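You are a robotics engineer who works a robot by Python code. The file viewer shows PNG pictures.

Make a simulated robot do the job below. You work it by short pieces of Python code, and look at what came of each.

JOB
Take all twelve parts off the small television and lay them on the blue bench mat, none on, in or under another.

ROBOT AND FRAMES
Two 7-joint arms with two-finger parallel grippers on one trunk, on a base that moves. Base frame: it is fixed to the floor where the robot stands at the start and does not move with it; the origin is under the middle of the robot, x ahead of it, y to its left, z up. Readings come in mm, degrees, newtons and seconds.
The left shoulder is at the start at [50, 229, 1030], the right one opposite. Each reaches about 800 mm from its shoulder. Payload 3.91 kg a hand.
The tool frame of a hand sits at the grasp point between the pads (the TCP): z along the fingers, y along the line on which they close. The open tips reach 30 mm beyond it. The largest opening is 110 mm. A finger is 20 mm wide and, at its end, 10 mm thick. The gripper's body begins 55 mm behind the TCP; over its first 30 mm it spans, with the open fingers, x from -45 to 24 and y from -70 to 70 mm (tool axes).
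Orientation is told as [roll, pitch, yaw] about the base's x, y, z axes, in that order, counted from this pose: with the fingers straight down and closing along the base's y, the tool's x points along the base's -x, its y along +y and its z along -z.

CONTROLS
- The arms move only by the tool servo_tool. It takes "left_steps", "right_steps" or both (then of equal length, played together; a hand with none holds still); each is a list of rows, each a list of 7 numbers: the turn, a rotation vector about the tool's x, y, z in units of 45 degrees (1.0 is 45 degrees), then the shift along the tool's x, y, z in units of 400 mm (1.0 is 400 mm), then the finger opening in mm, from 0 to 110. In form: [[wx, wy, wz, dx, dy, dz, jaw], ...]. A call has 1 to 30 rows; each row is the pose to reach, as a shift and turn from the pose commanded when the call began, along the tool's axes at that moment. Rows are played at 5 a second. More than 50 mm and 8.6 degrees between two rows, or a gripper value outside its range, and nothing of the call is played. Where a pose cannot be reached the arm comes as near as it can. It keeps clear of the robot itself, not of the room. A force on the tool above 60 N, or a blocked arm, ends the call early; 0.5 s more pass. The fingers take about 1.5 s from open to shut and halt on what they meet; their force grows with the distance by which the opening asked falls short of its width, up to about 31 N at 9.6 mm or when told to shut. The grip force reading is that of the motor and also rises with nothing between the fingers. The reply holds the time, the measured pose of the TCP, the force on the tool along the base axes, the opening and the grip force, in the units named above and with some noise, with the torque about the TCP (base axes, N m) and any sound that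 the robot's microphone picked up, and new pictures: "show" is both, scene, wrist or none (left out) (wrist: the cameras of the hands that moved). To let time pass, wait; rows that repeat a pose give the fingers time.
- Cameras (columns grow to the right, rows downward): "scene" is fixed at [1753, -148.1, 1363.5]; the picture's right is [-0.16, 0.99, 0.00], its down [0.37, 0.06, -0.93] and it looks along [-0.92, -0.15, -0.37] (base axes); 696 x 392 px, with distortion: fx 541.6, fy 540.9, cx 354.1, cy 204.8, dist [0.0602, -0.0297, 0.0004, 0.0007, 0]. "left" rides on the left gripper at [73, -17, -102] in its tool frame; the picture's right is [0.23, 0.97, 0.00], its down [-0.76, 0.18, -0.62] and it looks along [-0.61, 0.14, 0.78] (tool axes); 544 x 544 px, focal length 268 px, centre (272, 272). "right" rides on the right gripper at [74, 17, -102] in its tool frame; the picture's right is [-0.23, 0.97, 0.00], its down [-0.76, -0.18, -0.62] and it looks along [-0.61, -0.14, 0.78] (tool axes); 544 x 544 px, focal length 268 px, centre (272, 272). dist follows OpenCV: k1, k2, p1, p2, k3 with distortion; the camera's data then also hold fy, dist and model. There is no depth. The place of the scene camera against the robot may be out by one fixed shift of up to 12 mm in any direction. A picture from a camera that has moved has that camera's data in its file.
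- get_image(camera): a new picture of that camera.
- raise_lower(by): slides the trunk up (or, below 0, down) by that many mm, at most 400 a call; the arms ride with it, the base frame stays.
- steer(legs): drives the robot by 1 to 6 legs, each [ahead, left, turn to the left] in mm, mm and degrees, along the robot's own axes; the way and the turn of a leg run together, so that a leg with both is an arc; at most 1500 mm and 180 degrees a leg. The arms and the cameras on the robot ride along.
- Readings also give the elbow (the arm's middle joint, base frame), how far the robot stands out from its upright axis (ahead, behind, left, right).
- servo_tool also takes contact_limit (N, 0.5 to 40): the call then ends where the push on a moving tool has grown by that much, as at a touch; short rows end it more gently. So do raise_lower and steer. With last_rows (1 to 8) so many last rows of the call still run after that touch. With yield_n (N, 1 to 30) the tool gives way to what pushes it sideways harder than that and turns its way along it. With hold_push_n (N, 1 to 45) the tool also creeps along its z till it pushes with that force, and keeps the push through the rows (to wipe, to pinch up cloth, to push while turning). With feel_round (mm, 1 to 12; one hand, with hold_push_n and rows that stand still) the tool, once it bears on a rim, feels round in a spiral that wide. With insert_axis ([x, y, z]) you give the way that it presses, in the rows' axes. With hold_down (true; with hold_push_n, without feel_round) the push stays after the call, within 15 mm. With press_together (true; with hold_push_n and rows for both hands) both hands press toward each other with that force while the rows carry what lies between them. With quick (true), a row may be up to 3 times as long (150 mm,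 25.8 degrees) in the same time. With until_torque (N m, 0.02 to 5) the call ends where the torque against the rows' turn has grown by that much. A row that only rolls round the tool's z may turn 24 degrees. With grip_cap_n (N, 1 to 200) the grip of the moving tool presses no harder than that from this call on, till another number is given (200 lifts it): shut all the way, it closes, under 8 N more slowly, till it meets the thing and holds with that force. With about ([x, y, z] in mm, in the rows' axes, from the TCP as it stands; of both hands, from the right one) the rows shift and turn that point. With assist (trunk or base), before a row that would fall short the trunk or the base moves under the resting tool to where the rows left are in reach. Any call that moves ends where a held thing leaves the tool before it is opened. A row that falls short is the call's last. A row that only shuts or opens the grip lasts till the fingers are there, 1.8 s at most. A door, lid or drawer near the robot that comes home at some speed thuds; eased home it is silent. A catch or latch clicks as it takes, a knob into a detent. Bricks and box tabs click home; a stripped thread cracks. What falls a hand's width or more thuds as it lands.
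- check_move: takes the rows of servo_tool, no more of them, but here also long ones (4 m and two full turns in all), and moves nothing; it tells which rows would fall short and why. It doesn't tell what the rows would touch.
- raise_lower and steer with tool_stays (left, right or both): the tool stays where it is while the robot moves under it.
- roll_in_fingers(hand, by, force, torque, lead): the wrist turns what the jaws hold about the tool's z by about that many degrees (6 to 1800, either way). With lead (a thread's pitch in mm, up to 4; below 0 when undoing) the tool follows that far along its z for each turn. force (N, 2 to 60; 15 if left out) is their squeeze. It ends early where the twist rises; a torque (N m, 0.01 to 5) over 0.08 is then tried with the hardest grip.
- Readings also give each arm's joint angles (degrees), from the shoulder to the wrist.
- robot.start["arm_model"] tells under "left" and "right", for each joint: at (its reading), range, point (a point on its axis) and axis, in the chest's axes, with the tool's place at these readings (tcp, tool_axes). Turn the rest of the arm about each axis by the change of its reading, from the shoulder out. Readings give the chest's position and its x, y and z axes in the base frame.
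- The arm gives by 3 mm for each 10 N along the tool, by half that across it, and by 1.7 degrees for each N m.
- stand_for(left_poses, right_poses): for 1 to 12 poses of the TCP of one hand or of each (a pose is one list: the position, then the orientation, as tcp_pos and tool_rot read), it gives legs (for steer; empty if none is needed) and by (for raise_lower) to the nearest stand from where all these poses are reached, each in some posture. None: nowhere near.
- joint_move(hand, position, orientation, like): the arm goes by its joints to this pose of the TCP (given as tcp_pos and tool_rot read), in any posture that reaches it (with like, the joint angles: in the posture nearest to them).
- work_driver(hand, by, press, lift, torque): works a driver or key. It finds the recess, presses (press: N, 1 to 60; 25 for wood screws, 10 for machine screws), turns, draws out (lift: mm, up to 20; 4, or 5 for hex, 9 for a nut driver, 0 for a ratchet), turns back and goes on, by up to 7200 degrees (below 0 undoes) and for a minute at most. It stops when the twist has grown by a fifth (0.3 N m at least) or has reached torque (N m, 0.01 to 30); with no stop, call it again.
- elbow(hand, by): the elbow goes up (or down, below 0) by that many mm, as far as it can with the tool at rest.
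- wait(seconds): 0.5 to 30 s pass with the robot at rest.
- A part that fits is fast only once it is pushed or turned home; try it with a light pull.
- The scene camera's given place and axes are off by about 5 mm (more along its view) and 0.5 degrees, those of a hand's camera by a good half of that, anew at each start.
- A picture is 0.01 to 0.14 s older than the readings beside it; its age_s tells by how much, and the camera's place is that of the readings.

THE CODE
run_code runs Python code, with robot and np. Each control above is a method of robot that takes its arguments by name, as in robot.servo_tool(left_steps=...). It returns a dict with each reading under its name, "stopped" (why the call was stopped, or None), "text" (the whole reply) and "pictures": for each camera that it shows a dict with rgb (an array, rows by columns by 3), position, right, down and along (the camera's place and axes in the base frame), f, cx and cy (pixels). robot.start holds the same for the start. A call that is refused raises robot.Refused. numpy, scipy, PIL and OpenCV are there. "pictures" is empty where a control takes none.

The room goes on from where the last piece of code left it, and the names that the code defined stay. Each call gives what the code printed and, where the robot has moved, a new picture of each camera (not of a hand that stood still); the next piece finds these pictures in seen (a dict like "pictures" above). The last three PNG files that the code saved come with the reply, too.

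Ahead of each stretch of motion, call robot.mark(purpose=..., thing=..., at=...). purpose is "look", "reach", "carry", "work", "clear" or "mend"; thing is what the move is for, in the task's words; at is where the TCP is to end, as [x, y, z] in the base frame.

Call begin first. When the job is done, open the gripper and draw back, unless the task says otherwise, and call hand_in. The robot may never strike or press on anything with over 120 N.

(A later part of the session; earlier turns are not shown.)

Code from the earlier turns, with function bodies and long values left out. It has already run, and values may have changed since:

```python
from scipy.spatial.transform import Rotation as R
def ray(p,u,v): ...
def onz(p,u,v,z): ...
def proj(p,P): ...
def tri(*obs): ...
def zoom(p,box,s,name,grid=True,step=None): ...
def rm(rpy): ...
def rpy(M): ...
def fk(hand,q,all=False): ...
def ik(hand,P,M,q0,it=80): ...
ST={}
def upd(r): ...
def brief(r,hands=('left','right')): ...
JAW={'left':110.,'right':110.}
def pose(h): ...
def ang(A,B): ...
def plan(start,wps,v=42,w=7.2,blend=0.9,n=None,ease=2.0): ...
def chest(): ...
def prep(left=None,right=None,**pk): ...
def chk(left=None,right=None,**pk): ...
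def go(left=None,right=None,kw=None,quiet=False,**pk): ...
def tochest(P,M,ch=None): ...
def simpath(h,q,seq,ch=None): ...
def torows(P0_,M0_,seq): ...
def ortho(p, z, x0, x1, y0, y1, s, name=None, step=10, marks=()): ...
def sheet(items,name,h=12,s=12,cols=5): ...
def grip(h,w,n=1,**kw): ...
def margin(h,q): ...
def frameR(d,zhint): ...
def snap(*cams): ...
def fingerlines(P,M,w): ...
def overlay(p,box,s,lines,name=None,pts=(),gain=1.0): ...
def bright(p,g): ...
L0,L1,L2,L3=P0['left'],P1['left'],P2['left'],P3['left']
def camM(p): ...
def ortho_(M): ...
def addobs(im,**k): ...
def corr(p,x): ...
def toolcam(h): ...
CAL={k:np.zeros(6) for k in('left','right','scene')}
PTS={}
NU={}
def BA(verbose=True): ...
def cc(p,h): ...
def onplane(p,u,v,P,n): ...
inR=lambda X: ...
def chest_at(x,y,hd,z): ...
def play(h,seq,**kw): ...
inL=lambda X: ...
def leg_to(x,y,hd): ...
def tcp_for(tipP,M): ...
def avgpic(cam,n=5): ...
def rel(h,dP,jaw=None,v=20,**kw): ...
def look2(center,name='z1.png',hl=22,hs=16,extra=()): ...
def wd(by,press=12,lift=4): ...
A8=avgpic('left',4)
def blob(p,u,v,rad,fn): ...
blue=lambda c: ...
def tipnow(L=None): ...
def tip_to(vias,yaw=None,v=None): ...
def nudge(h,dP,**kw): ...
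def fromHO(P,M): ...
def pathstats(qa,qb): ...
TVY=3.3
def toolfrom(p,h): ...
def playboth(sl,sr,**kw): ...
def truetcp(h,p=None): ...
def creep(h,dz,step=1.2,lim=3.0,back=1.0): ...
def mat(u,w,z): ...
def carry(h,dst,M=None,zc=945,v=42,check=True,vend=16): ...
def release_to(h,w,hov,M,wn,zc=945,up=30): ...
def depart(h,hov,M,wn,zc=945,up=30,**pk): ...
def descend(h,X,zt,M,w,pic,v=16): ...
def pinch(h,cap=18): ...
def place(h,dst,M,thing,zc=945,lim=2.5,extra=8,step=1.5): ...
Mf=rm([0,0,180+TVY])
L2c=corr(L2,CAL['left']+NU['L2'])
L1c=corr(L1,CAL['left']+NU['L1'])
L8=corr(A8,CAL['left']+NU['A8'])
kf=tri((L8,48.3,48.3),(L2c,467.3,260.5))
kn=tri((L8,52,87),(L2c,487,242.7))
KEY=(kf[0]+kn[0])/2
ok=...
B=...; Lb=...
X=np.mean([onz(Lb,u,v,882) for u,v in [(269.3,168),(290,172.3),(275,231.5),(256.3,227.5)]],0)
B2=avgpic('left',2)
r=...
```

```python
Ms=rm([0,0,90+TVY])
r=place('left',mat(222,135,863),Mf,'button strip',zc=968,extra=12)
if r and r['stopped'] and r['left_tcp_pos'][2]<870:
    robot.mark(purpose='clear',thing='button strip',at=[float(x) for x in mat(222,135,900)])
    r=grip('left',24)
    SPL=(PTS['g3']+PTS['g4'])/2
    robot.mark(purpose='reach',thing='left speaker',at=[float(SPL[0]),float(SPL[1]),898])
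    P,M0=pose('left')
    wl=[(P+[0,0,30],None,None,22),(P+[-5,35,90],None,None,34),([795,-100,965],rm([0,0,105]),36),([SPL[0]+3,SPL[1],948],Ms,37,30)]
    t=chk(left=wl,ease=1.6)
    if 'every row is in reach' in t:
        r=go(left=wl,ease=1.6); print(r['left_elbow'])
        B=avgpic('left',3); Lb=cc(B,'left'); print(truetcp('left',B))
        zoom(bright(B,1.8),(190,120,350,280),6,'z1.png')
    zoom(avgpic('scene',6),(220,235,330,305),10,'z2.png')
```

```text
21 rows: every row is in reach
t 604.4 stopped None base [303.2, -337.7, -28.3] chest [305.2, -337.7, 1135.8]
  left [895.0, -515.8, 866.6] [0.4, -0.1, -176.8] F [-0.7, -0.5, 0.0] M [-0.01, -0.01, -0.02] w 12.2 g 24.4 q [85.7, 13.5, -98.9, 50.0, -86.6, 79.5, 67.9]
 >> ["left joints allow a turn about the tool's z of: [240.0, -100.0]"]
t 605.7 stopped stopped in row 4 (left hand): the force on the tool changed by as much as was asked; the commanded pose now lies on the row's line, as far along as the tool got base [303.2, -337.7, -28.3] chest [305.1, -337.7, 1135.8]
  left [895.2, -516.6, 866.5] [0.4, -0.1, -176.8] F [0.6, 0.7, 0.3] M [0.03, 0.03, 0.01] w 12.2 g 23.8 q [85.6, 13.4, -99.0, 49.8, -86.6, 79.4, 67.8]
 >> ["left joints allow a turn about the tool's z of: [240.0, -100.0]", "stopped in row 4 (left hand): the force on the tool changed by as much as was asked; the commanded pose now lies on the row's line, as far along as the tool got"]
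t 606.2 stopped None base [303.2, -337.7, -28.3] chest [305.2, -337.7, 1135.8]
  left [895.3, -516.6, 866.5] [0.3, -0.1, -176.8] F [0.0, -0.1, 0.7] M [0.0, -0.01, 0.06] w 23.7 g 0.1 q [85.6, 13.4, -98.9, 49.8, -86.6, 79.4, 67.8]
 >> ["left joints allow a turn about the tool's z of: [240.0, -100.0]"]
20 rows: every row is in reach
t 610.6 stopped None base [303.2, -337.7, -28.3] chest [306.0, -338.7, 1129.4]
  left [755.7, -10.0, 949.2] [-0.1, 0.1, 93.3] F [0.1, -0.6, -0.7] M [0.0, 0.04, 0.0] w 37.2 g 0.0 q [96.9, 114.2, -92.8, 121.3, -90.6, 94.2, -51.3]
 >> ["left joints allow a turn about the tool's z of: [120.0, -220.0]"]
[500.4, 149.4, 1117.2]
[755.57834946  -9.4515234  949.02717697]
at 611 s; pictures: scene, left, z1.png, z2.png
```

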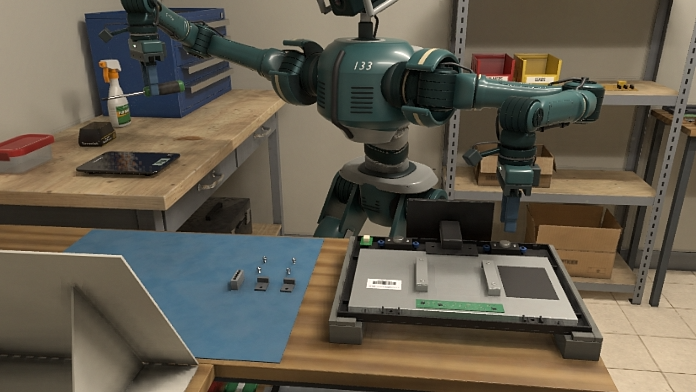

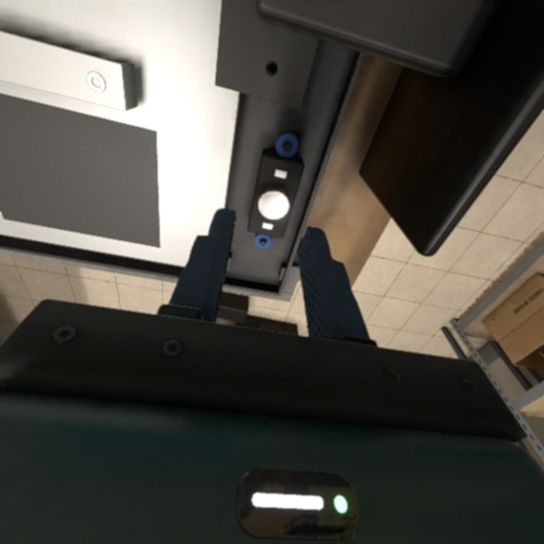

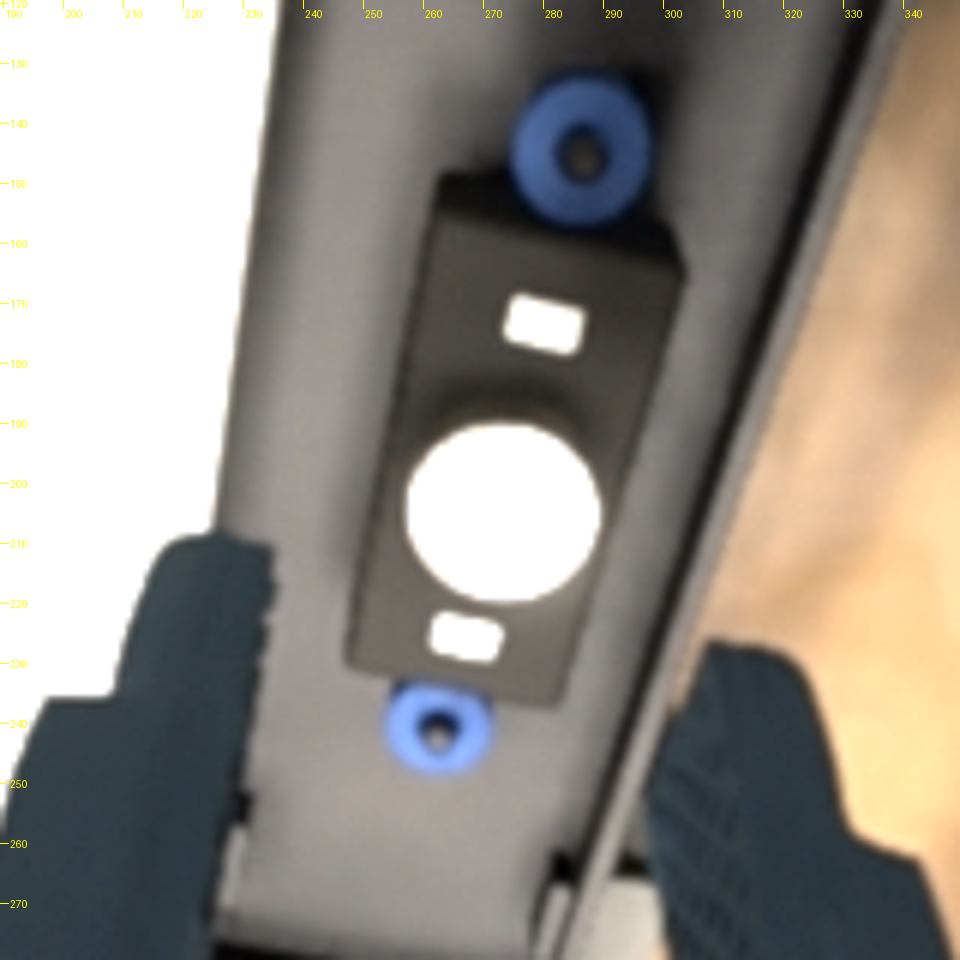

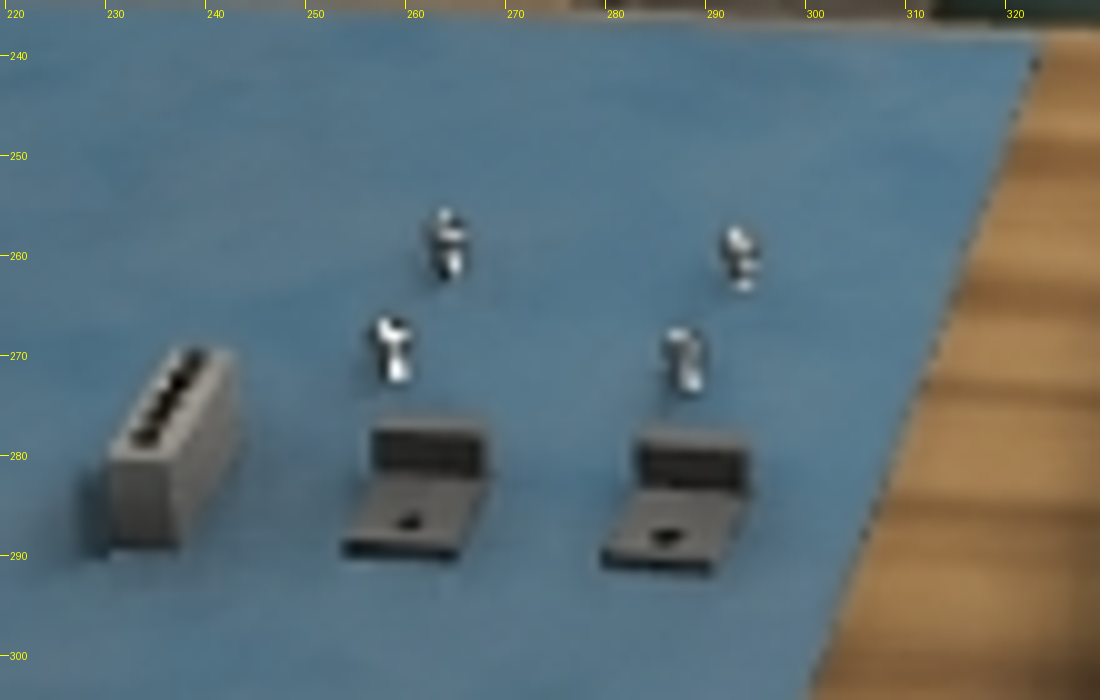

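```python
cs=[onz(Lb,u,v,877) for u,v in [(261,154.5),(303.7,164.5),(282.3,237.5),(247.3,230.3)]]; X=np.mean(cs,0); print(np.round(cs,1),X)
r=descend('left',X,899.5,Ms,36,B)
B2=avgpic('left',2); print(truetcp('left',B2)); zoom(bright(B2,1.5),(190,130,350,290),5,'z1.png')
if not r['stopped'] and abs(r['left_contact_force'][2])<5:
    r=pinch('left',200)
    if 22<r['left_grip_width']<31:
        robot.mark(purpose='work',thing='left speaker',at=[float(X[0]),float(X[1]),922])
        r=creep('left',22,step=2.5,lim=22)
        zoom(bright(avgpic('left',2),1.5),(190,130,350,290),5,'z2.png')
        zoom(bright(avgpic('scene',6),1.5),(470,205,540,265),12,'z3.png')
```

```text
[[768.2 -36.1 877. ]
 [741.4 -37.9 877. ]
 [738.   15.9 877. ]
 [764.3  17.3 877. ]] [753.00049672 -10.22273478 877.        ]
t 611.8 stopped None base [303.2, -337.7, -28.3] chest [305.7, -339.0, 1129.5]
  left [753.5, -10.7, 900.8] [-0.1, 0.0, 93.3] F [-0.2, 0.4, 5.6] M [-0.01, 0.14, 0.0] w 37.2 g 0.1 q [92.9, 114.1, -99.9, 121.4, -94.8, 84.4, -50.9]
 >> ["left joints allow a turn about the tool's z of: [120.0, -220.0]"]
[753.15936694 -10.72470336 900.41104134]
at 612 s; pictures: scene, left, z1.png
```

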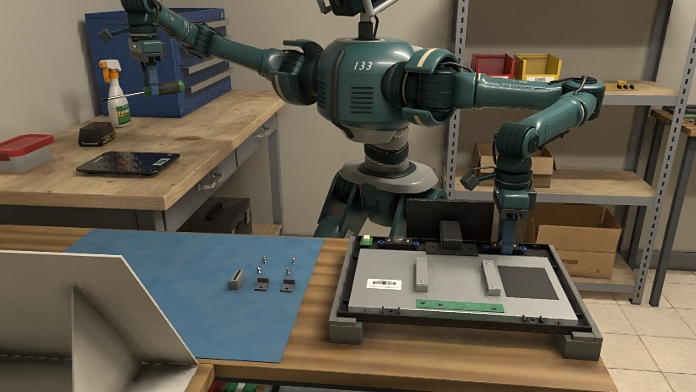

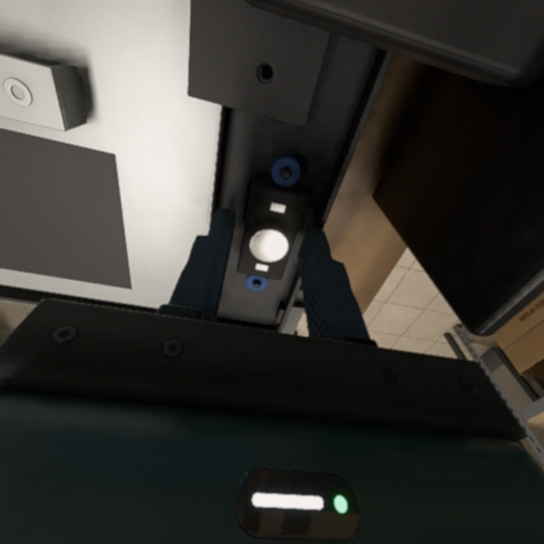

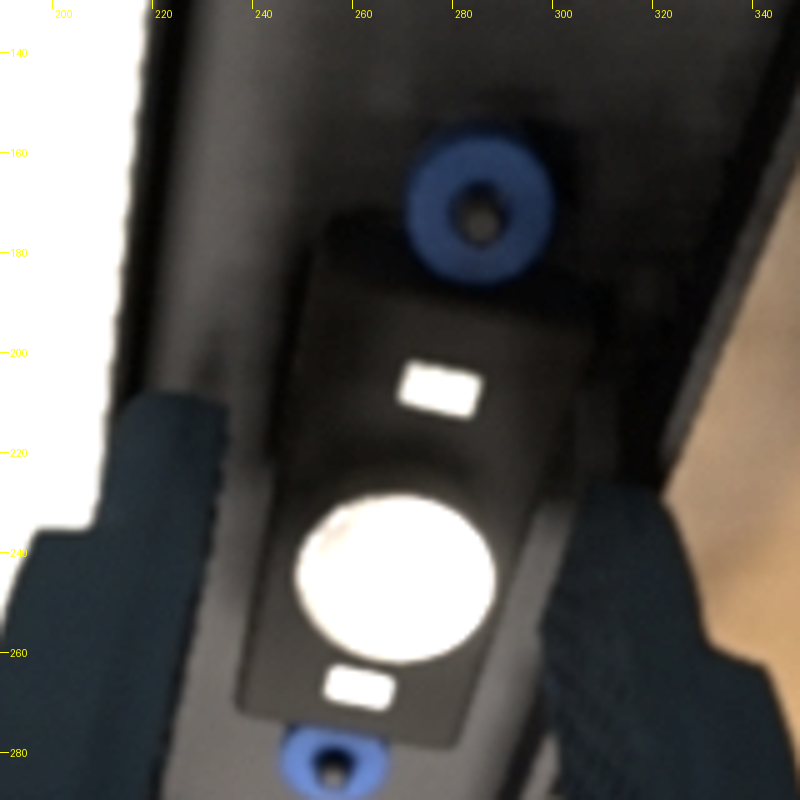

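```python
r=upd(robot.servo_tool(left_steps=[[0,0,0,0,0,-1.5/400,0.0]]*2,grip_cap_n=200)); JAW['left']=0.; brief(r,('left',))
if r['left_grasp_force']<20: r=grip('left',0)
if 22<r['left_grip_width']<31:
    robot.mark(purpose='work',thing='left speaker',at=[float(X[0]),float(X[1]),922])
    r=creep('left',22,step=2.5,lim=22)
    zoom(bright(avgpic('left',2),1.5),(190,130,350,290),5,'z2.png')
    zoom(bright(avgpic('scene',6),1.5),(470,205,540,265),12,'z3.png')
```

```text
t 612.3 stopped None base [303.2, -337.7, -28.3] chest [306.1, -338.8, 1129.3]
  left [753.4, -10.8, 900.9] [0.0, 0.0, 93.3] F [-1.4, -0.4, 0.5] M [-0.01, 0.08, -0.01] w 27.2 g 30.3 q [92.9, 114.1, -99.7, 121.4, -94.7, 84.6, -50.9]
t 614.5 stopped None base [303.2, -337.7, -28.3] chest [305.4, -338.2, 1124.6]
  left [752.4, -11.5, 922.1] [-0.1, 0.0, 93.3] F [0.2, 0.5, -0.1] M [0.01, -0.01, -0.04] w 27.1 g 31.1 q [93.1, 114.5, -94.6, 122.1, -92.1, 89.0, -50.7]
 >> ["left joints allow a turn about the tool's z of: [120.0, -220.0]"]
at 614 s; pictures: scene, left, z2.png, z3.png
```

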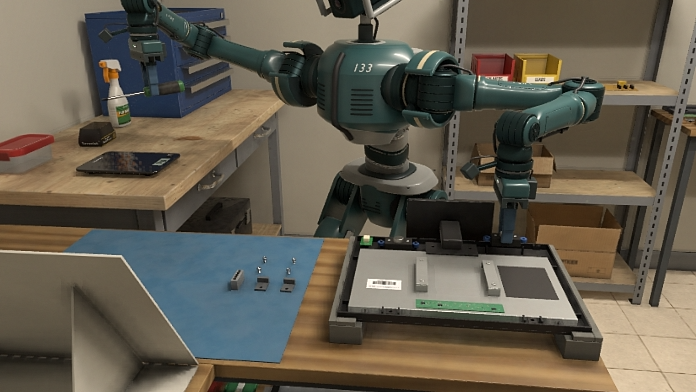

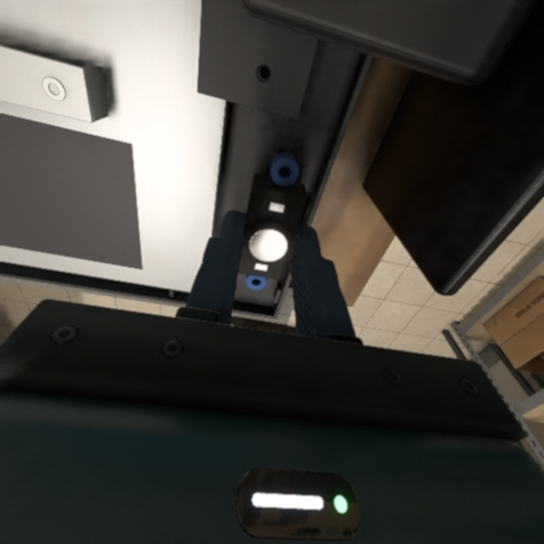

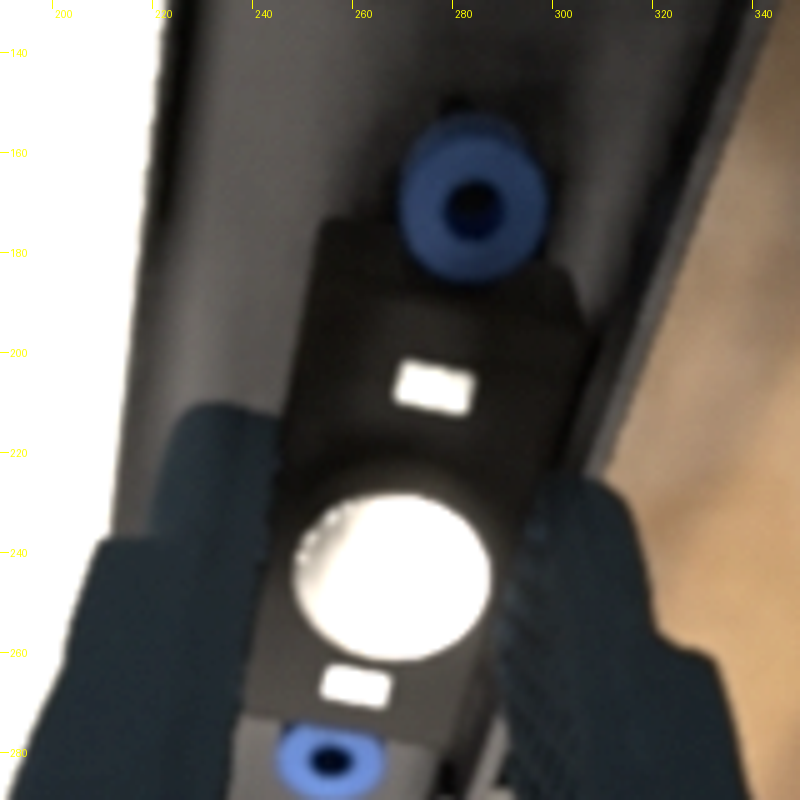

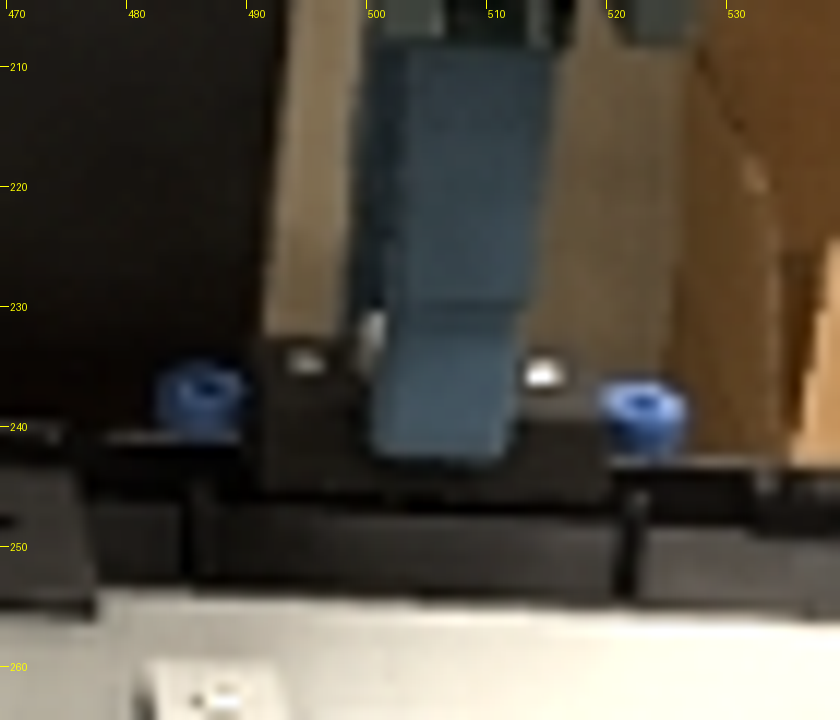

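```python
r=place('left',mat(36,78,863),Ms,'left speaker',zc=978,extra=14)
if r and r['stopped'] and r['left_tcp_pos'][2]<870:
    robot.mark(purpose='clear',thing='left speaker',at=[float(x) for x in mat(36,78,900)])
    r=grip('left',37)
    SPR=(PTS['g1']+PTS['g2'])/2
    robot.mark(purpose='reach',thing='right speaker',at=[float(SPR[0]),float(SPR[1]),902])
    r=depart('left',[SPR[0]+2,SPR[1],950],Ms,36)
    B=avgpic('left',3); Lb=cc(B,'left'); print(truetcp('left',B))
    zoom(bright(B,1.8),(190,0,350,280),4,'z1.png')
    zoom(avgpic('scene',6),(220,225,330,305),10,'z2.png')
```

```text
18 rows: every row is in reach
t 618.5 stopped None base [303.2, -337.7, -28.3] chest [305.3, -338.1, 1126.3]
  left [706.4, -471.6, 865.6] [-0.1, -0.3, 93.4] F [-0.7, -0.6, 0.5] M [0.0, -0.01, 0.01] w 27.1 g 31.3 q [84.8, 28.0, -96.8, 104.4, -96.7, 82.6, 18.7]
 >> ["left joints allow a turn about the tool's z of: [190.0, -150.0]"]
t 619.5 stopped stopped in row 3 (left hand): the force on the tool changed by as much as was asked; the commanded pose now lies on the row's line, as far along as the tool got base [303.2, -337.7, -28.3] chest [305.4, -338.2, 1126.2]
  left [706.5, -472.0, 864.4] [-0.1, -0.3, 93.4] F [0.1, 0.6, -0.1] M [-0.03, -0.01, -0.01] w 27.1 g 30.6 q [84.7, 27.9, -96.8, 104.2, -96.8, 82.5, 18.7]
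 >> ["left joints allow a turn about the tool's z of: [190.0, -150.0]", "stopped in row 3 (left hand): the force on the tool changed by as much as was asked; the commanded pose now lies on the row's line, as far along as the tool got"]
t 620.1 stopped None base [303.2, -337.7, -28.3] chest [305.4, -338.2, 1126.3]
  left [707.5, -470.8, 864.1] [-0.1, -0.3, 93.4] F [0.6, -0.4, 0.5] M [-0.03, -0.02, -0.01] w 36.9 g 0.1 q [84.7, 27.9, -96.8, 104.0, -96.8, 82.5, 18.5]
 >> ["left joints allow a turn about the tool's z of: [190.0, -150.0]"]
11 rows: every row is in reach
t 622.7 stopped None base [303.2, -337.7, -28.3] chest [305.4, -338.2, 1126.3]
  left [768.8, -220.6, 947.2] [0.4, 0.1, 93.3] F [-0.2, 0.5, -0.7] M [0.0, 0.01, 0.0] w 36.9 g 0.0 q [90.3, 77.9, -87.9, 124.5, -88.1, 92.0, -11.8]
 >> ["left joints allow a turn about the tool's z of: [160.0, -180.0]"]
[ 768.94354358 -220.52044813  947.03004314]
at 623 s; pictures: scene, left, z1.png, z2.png
```

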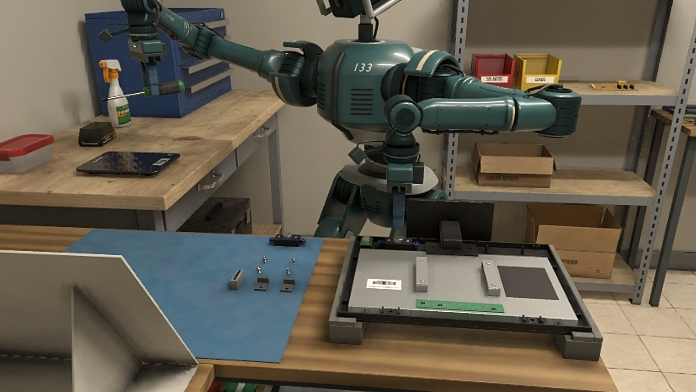

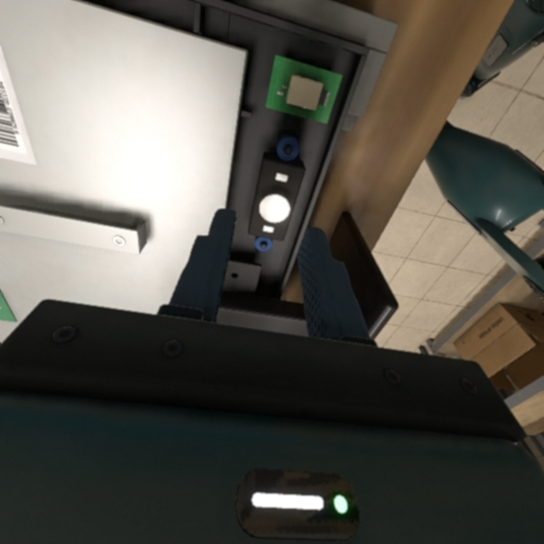

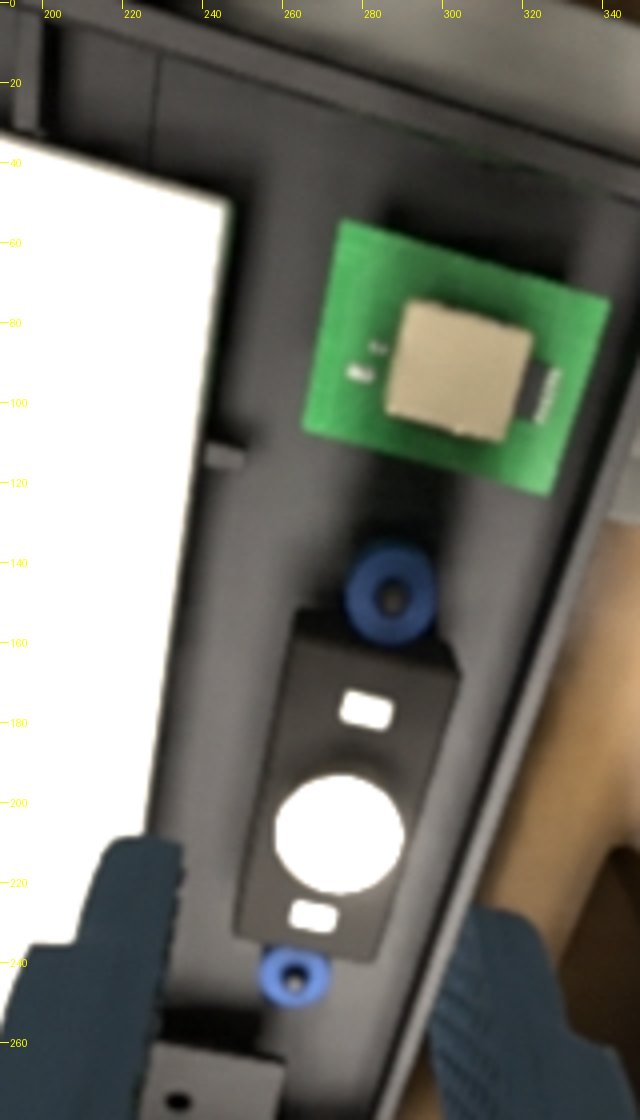

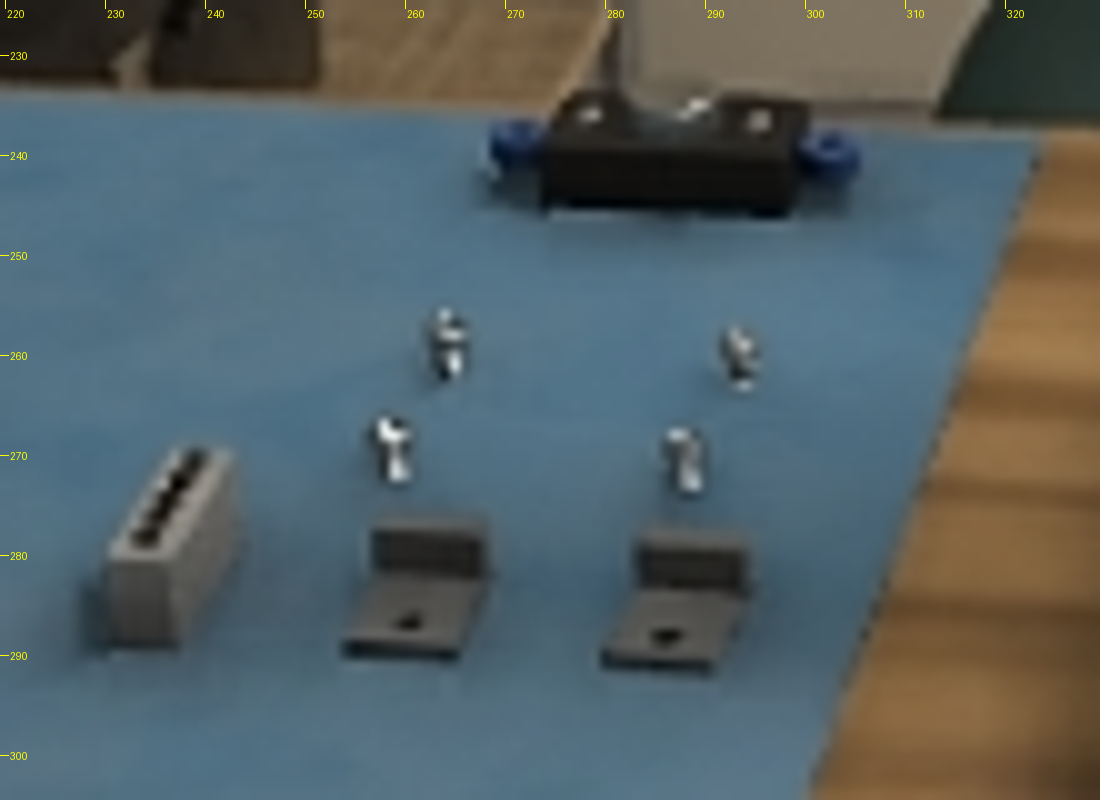

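```python
BS=Lb
print('pcb',[tri((Lb,*a),(L8,*b),(L1c,*c_)) for a,b,c_ in [((274.7,54),(381.7,189.7),(245,131)),((342,74.3),(363.5,216),(249.3,89.3)),((327,123.3),(347.3,209),(273.3,94.7)),((265,106.7),(364.5,182),(267.3,135.3))]])
cn=[tri((Lb,*a),(L8,*b),(L1c,*c_)) for a,b,c_ in [((291.7,74.5),(375,199),(251,123)),((322.7,83),(366,211),(253,104)),((314.5,109.7),(356.3,205.5),(266.3,106.5)),((286,102.3),(364.5,193),(263.7,125.5))]]; print('conn',cn)
IRC=np.mean([c_[0] for c_ in cn],0)
cs=[onz(Lb,u,v,877) for u,v in [(261.5,157.5),(304.7,168),(283,240),(247.7,233)]]; X=np.mean(cs,0); print(np.round(cs,1),X)
r=descend('left',X,901.8,Ms,36,B); ok=False
if not r['stopped'] and abs(r['left_contact_force'][2])<7:
    r=pinch('left',200)
    if 22<r['left_grip_width']<31:
        robot.mark(purpose='work',thing='right speaker',at=[float(X[0]),float(X[1]),922])
        r=creep('left',20,step=3,lim=22)
        zoom(bright(avgpic('left',2),1.5),(190,130,350,290),5,'z3.png')
        ok=(not r['stopped']) and 22<r['left_grip_width']<31
if ok:
    r=place('left',mat(85,78,864),Ms,'right speaker',zc=950,extra=14)
    if r and r['stopped'] and r['left_tcp_pos'][2]<870:
        robot.mark(purpose='clear',thing='right speaker',at=[float(x) for x in mat(85,78,900)])
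        r=grip('left',36)
        robot.mark(purpose='reach',thing='small green board',at=[float(IRC[0]),float(IRC[1]),906])
        r=depart('left',[IRC[0],IRC[1],950],Ms,28)
        B=avgpic('left',3); Lb=cc(B,'left'); print(truetcp('left',B))
        zoom(bright(B,1.5),(200,140,340,270),7,'z1.png')
        zoom(avgpic('scene',6),(220,225,390,305),8,'z2.png')
```

```text
pcb [(array([ 787.6, -295.1,  874.1]), [1.6, 0.9, 0.8]), (array([ 750.8, -297.1,  875. ]), [0.5, 0.1, 0.5]), (array([ 749.3, -273.5,  873.6]), [0.7, 0.4, 0.6]), (array([ 786.3, -271.3,  872.7]), [1.5, 0.6, 1.0])]
conn [(array([ 777.2, -290. ,  884.1]), [1.2, 0.7, 0.6]), (array([ 760.5, -290.9,  883.5]), [0.5, 0.3, 0.7]), (array([ 759.8, -278.1,  878.9]), [0.8, 0.5, 0.8]), (array([ 776.6, -277.1,  878.8]), [1.8, 0.8, 1.2])]
[[ 780.  -246.1  877. ]
 [ 752.8 -247.5  877. ]
 [ 749.8 -194.1  877. ]
 [ 776.2 -192.8  877. ]] [ 764.69044852 -220.13469261  877.        ]
t 624.0 stopped None base [303.2, -337.7, -28.3] chest [305.4, -338.2, 1126.3]
  left [764.7, -222.3, 902.6] [-0.1, 0.0, 93.3] F [-0.7, 0.3, 0.4] M [-0.02, -0.01, -0.02] w 36.9 g 0.1 q [84.6, 78.1, -91.0, 125.6, -94.7, 85.6, -10.7]
 >> ["left joints allow a turn about the tool's z of: [160.0, -180.0]"]
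t 624.8 stopped None base [303.2, -337.7, -28.3] chest [305.5, -338.2, 1126.3]
  left [764.8, -222.1, 902.9] [-0.1, 0.0, 93.3] F [1.9, 0.8, 0.6] M [0.0, -0.01, 0.0] w 26.8 g 30.7 q [84.6, 78.2, -90.9, 125.7, -94.7, 85.6, -10.7]
t 626.6 stopped None base [303.2, -337.7, -28.3] chest [304.9, -338.4, 1129.6]
  left [764.3, -219.6, 923.3] [0.0, 0.0, 93.3] F [0.9, 0.0, 0.3] M [0.0, -0.02, 0.01] w 26.8 g 31.5 q [85.9, 78.4, -89.1, 125.9, -92.5, 88.0, -10.9]
 >> ["left joints allow a turn about the tool's z of: [160.0, -180.0]", 'heard: pop']
12 rows: every row is in reach
t 629.4 stopped None base [303.2, -337.7, -28.3] chest [304.9, -338.4, 1129.6]
  left [756.2, -468.9, 867.1] [-0.1, 0.0, 93.3] F [-0.4, 0.0, -0.5] M [-0.03, 0.02, -0.02] w 26.8 g 31.1 q [81.0, 29.6, -91.5, 96.3, -98.5, 85.1, 8.7]
 >> ["left joints allow a turn about the tool's z of: [180.0, -160.0]"]
t 630.6 stopped stopped in row 3 (left hand): the force on the tool changed by as much as was asked; the commanded pose now lies on the row's line, as far along as the tool got base [303.2, -337.7, -28.3] chest [304.9, -338.4, 1129.6]
  left [756.0, -469.3, 865.4] [-0.1, 0.0, 93.3] F [-0.5, -0.1, 0.5] M [0.01, -0.02, 0.02] w 26.8 g 31.0 q [80.9, 29.7, -91.6, 96.3, -98.6, 84.9, 8.7]
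 >> ["left joints allow a turn about the tool's z of: [180.0, -160.0]", "stopped in row 3 (left hand): the force on the tool changed by as much as was asked; the commanded pose now lies on the row's line, as far along as the tool got"]
t 631.1 stopped None base [303.2, -337.7, -28.3] chest [304.9, -338.4, 1129.6]
  left [756.0, -469.3, 865.3] [-0.1, 0.0, 93.3] F [0.2, -0.3, -0.1] M [0.02, 0.0, 0.02] w 35.9 g 0.0 q [80.9, 29.6, -91.6, 96.3, -98.6, 84.9, 8.7]
 >> ["left joints allow a turn about the tool's z of: [180.0, -160.0]"]
9 rows: every row is in reach
t 633.5 stopped None base [303.2, -337.7, -28.3] chest [304.9, -338.4, 1129.6]
  left [768.8, -282.2, 951.4] [-0.2, 0.0, 93.3] F [0.3, 0.4, -0.3] M [0.0, 0.01, -0.03] w 28.0 g 0.1 q [86.6, 65.5, -83.8, 121.0, -89.8, 93.5, -3.0]
 >> ["left joints allow a turn about the tool's z of: [160.0, -170.0]"]
[ 768.81463658 -282.69545334  951.51144483]
at 634 s; pictures: scene, left, z3.png, z1.png, z2.png
```

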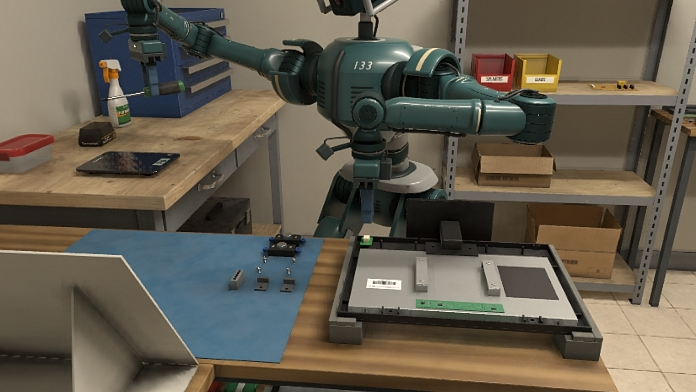

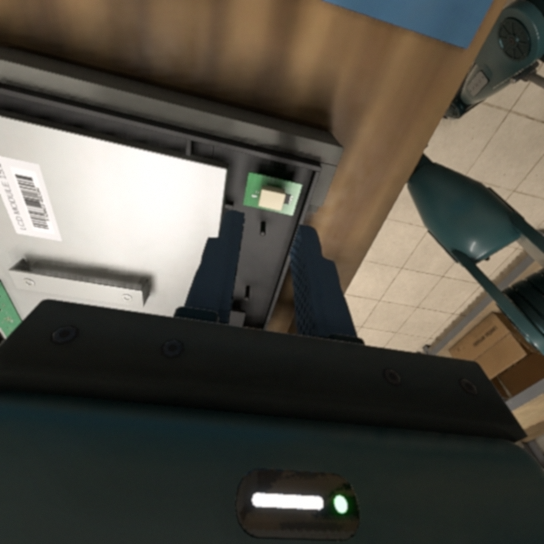

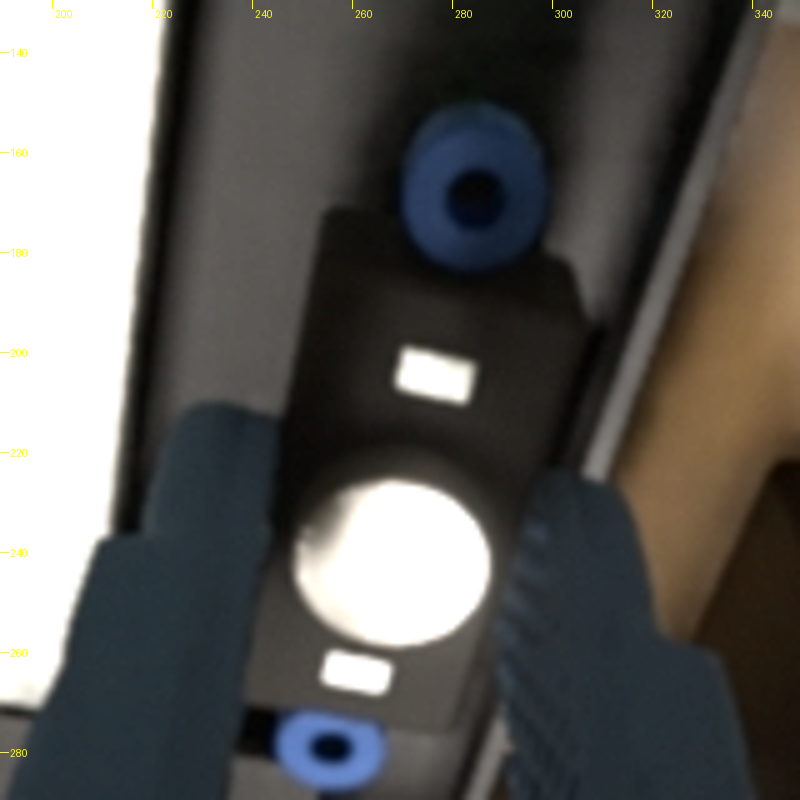

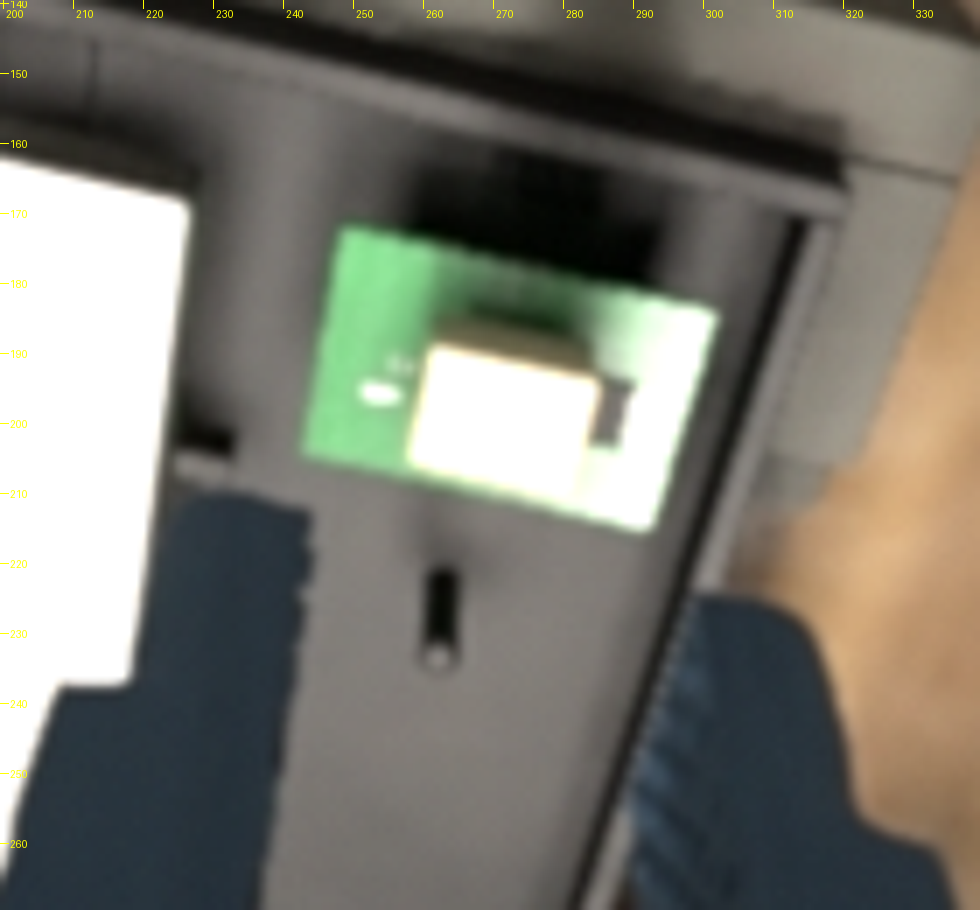

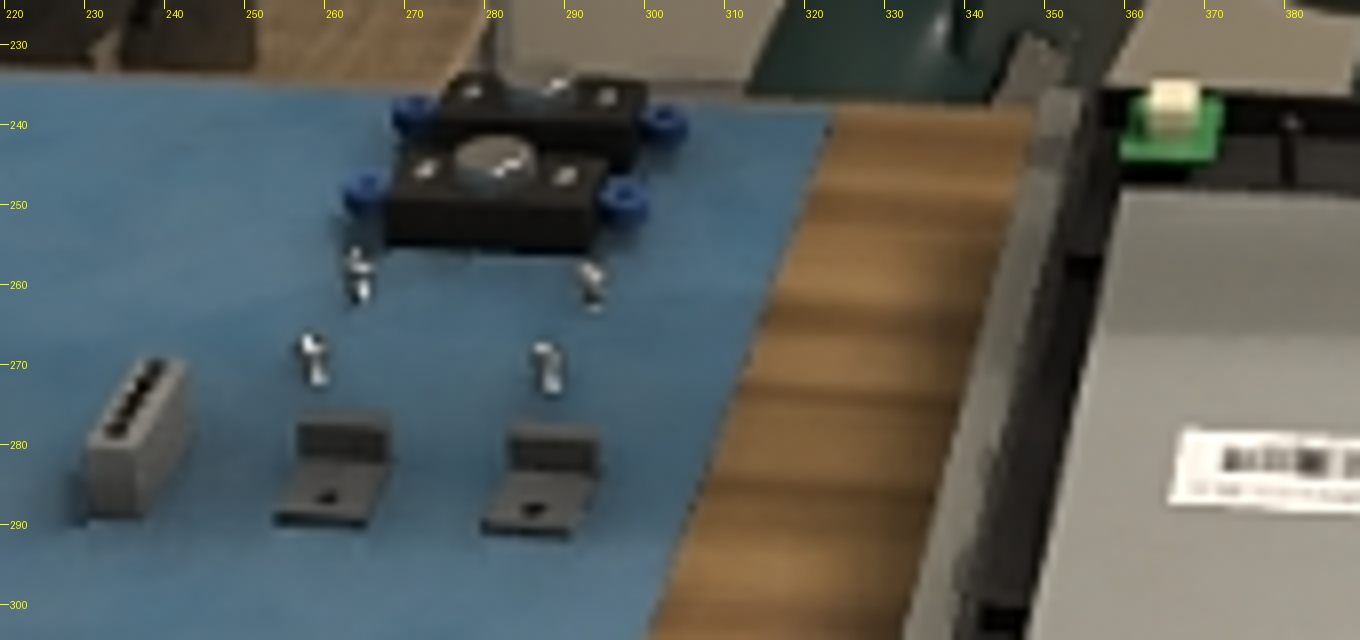

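```python
print([tri((Lb,*a),(BS,*b)) for a,b in [((261,188.7),(291.7,74.5)),((285.3,194),(322.7,83)),((257.8,206),(286,102.3)),((248.3,171.7),(274.7,54)),((302.5,184),(342,74.3))]])
cs=[onz(Lb,u,v,883) for u,v in [(261,188.7),(285.3,194),(281,211.3),(257.8,206)]]; X=np.mean(cs,0); print(np.round(cs,1),X)
r=descend('left',X,907,Ms,26,B); ok=False
B2=avgpic('left',2); print(truetcp('left',B2)); zoom(bright(B2,1.3),(200,160,340,290),5,'z1.png')
if not r['stopped'] and abs(r['left_contact_force'][2])<7:
    r=pinch('left',26)
    if 12<r['left_grip_width']<20:
        robot.mark(purpose='work',thing='small green board',at=[float(X[0]),float(X[1]),927])
        r=creep('left',20,step=2.5,lim=20)
        zoom(bright(avgpic('left',2),1.3),(200,160,340,290),5,'z2.png')
        zoom(bright(avgpic('scene',6),1.5),(335,205,395,260),12,'z3.png')
```

```text
[(array([ 776. , -289.4,  881.9]), [0.1, 0.1]), (array([ 760. , -290.5,  882.1]), [0.0, 0.0]), (array([ 775.1, -277.7,  882.8]), [0.0, 0.0]), (array([ 786.2, -294.7,  873.1]), [0.1, 0.1]), (array([ 749.6, -296.6,  872.1]), [0.3, 0.3])]
[[ 776.2 -289.9  883. ]
 [ 760.1 -290.9  883. ]
 [ 759.1 -278.4  883. ]
 [ 775.2 -277.8  883. ]] [ 767.63620329 -284.24060555  883.        ]
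t 634.8 stopped None base [303.2, -337.7, -28.3] chest [304.9, -338.4, 1129.5]
  left [767.7, -284.3, 905.3] [0.4, -0.2, 93.3] F [-0.2, 0.2, 0.5] M [-0.01, 0.05, -0.02] w 26.2 g 0.0 q [82.8, 65.0, -88.5, 120.5, -94.8, 87.4, -3.0]
 >> ["left joints allow a turn about the tool's z of: [170.0, -170.0]"]
[ 766.66581882 -285.33531891  905.52693565]
t 635.8 stopped None base [303.2, -337.7, -28.3] chest [305.0, -338.4, 1129.5]
  left [768.2, -284.2, 905.2] [0.4, -0.2, 93.3] F [-0.5, 0.1, -0.4] M [0.0, 0.0, 0.0] w 15.1 g 20.4 q [82.8, 65.0, -88.5, 120.4, -94.9, 87.4, -3.0]
t 637.8 stopped None base [303.2, -337.7, -28.3] chest [304.8, -338.3, 1129.5]
  left [768.0, -284.4, 927.5] [0.4, -0.1, 93.3] F [-0.5, 0.9, -1.3] M [-0.03, -0.02, 0.01] w 15.0 g 20.8 q [84.8, 65.2, -86.6, 120.8, -92.3, 90.1, -2.9]
 >> ["left joints allow a turn about the tool's z of: [170.0, -170.0]", 'heard: pop']
at 638 s; pictures: scene, left, z1.png, z2.png, z3.png
```

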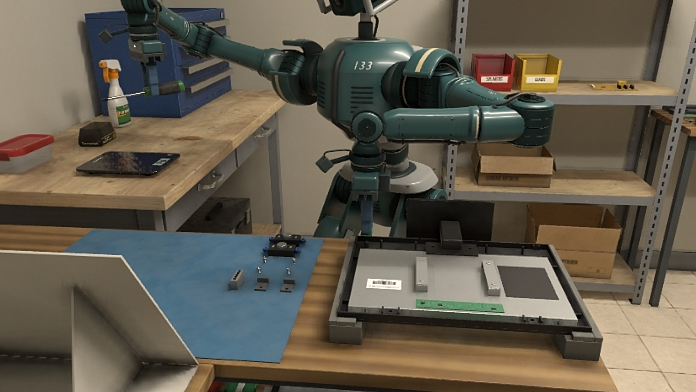

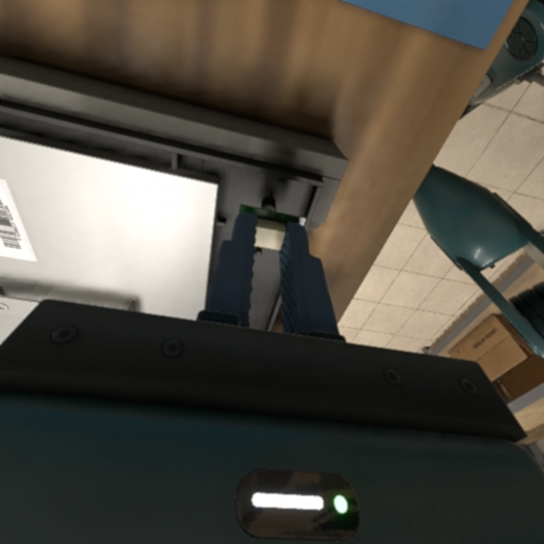

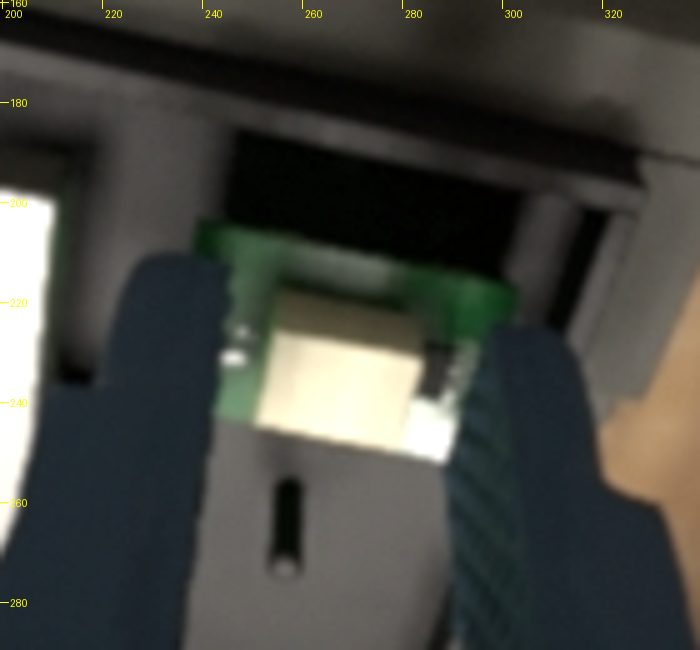

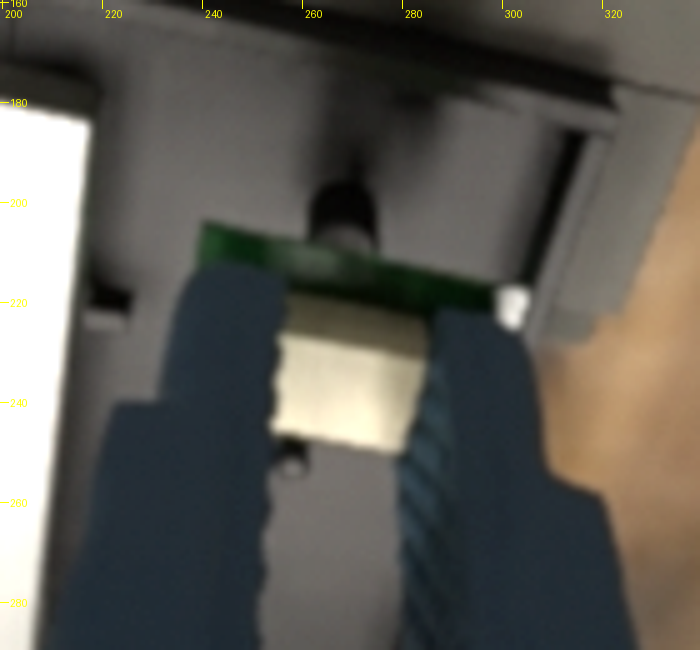

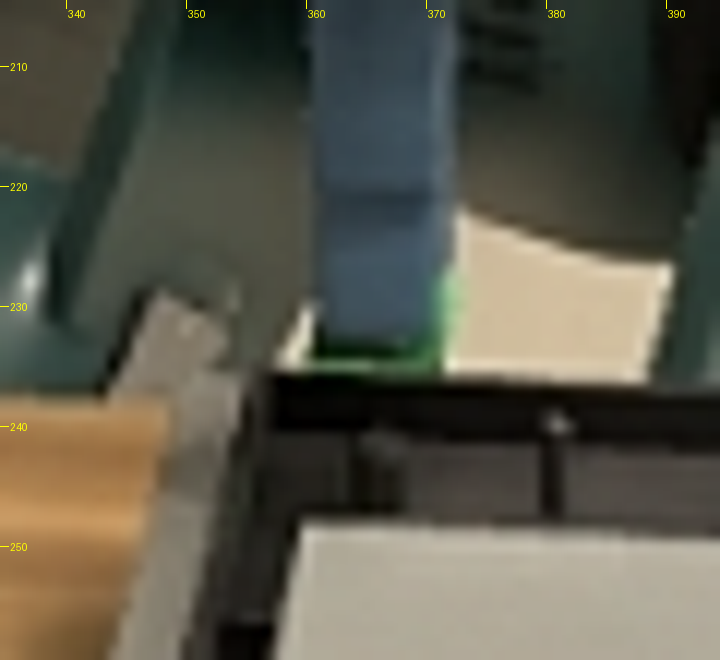

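```python
r=place('left',mat(150,141,856),Ms,'small green board',zc=945,extra=12)
if r and r['stopped'] and r['left_tcp_pos'][2]<866:
    robot.mark(purpose='clear',thing='small green board',at=[float(x) for x in mat(150,141,890)])
    r=grip('left',26)
Rz=lambda a:R.from_euler('z',a,degrees=True).as_matrix(); Ry=lambda a:R.from_euler('y',a,degrees=True).as_matrix(); Rx=lambda a:R.from_euler('x',a,degrees=True).as_matrix()
def Mtilt(a): return Rz(TVY)@Ry(a)@rm([0,0,180])
Gs=np.array([752,-117.3,904.])
P,M0=pose('left'); c,C=chest()
wl=[(P+[0,0,30],None,None,22),(P+[0,35,90],None,None,34),(Gs-Mtilt(20)[:,2]*55,Mtilt(20),56)]
t=chk(left=wl,ease=1.6)
q=ST['left_joint angles']
allw=wl+[(Gs,Mtilt(20),56),(Gs+[0,0,115],Mtilt(20),56),(mat(270,90,1000),Mtilt(-70),56),(mat(330,110,950),Mtilt(-70),56),(mat(330,110,886),Mtilt(-70),56)]
t=chk(left=allw)
st=(P,M0,26.)
for w_ in allw:
    seq=plan(st,[w_]); q,e=simpath('left',q,seq); st=seq[-1]; pts=fk('left',q,True)[2]; print(st[0].round(),q.round(),round(e,1),'elbow',(c+C@pts[3]).round(),'wrist',(c+C@pts[5]).round())
```

```text
12 rows: every row is in reach
t 640.5 stopped None base [303.2, -337.7, -28.3] chest [304.9, -338.3, 1129.3]
  left [825.7, -526.9, 856.9] [-0.1, 0.2, 93.2] F [0.3, 0.2, 0.5] M [0.01, 0.02, -0.02] w 15.0 g 20.8 q [81.5, 17.1, -91.5, 68.8, -96.3, 83.1, -6.4]
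 >> ["left joints allow a turn about the tool's z of: [160.0, -180.0]"]
t 641.5 stopped stopped in row 3 (left hand): the force on the tool changed by as much as was asked; the commanded pose now lies on the row's line, as far along as the tool got base [303.2, -337.7, -28.3] chest [304.9, -338.4, 1129.3]
  left [825.7, -527.0, 856.4] [-0.1, 0.2, 93.2] F [-0.2, -0.1, -0.7] M [-0.01, 0.05, -0.03] w 15.0 g 20.8 q [81.4, 17.1, -91.5, 68.7, -96.3, 83.1, -6.4]
 >> ["left joints allow a turn about the tool's z of: [160.0, -180.0]", "stopped in row 3 (left hand): the force on the tool changed by as much as was asked; the commanded pose now lies on the row's line, as far along as the tool got"]
t 642.1 stopped None base [303.2, -337.7, -28.3] chest [304.9, -338.4, 1129.3]
  left [823.7, -527.7, 856.0] [-0.1, 0.2, 93.2] F [-0.5, -0.1, -0.7] M [0.03, 0.03, 0.01] w 26.1 g 0.0 q [81.4, 17.1, -91.5, 68.7, -96.3, 83.1, -6.4]
 >> ["left joints allow a turn about the tool's z of: [160.0, -180.0]"]
18 rows: every row is in reach
39 rows: every row is in reach
[ 824. -528.  886.] [ 84.  18. -90.  71. -95.  86.  -6.] 0.1 elbow [ 757. -234. 1098.] wrist [ 823. -527. 1076.]
[ 824. -493.  946.] [ 89.  25. -88.  80. -91.  92.  -4.] 0.3 elbow [ 766. -197. 1126.] wrist [ 823. -492. 1136.]
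[ 771. -116.  956.] [ 88.  89. -87. 110. -74. 103.  54.] 0.1 elbow [ 624.  102. 1130.] wrist [ 836. -113. 1134.]
[ 752. -117.  904.] [ 83.  91. -92. 114. -77.  93.  54.] 0.1 elbow [ 617.  106. 1127.] wrist [ 817. -114. 1083.]
[ 752. -117. 1019.] [ 94.  90. -81. 113. -67. 113.  60.] 0.2 elbow [ 620.  104. 1134.] wrist [ 817. -114. 1198.]
[ 942. -470. 1000.] [  89.   27. -101.   93. -160.   93.  103.] 0.2 elbow [ 767. -185. 1123.] wrist [ 763. -480. 1065.]
[1003. -487.  950.] [  84.   22. -103.   74. -163.   80.  103.] 0.2 elbow [ 761. -214. 1096.] wrist [ 825. -497. 1015.]
[1003. -487.  886.] [  82.   18. -111.   68. -163.   75.  112.] 0.0 elbow [ 755. -233. 1078.] wrist [ 825. -497.  951.]
at 642 s; pictures: scene, left
```

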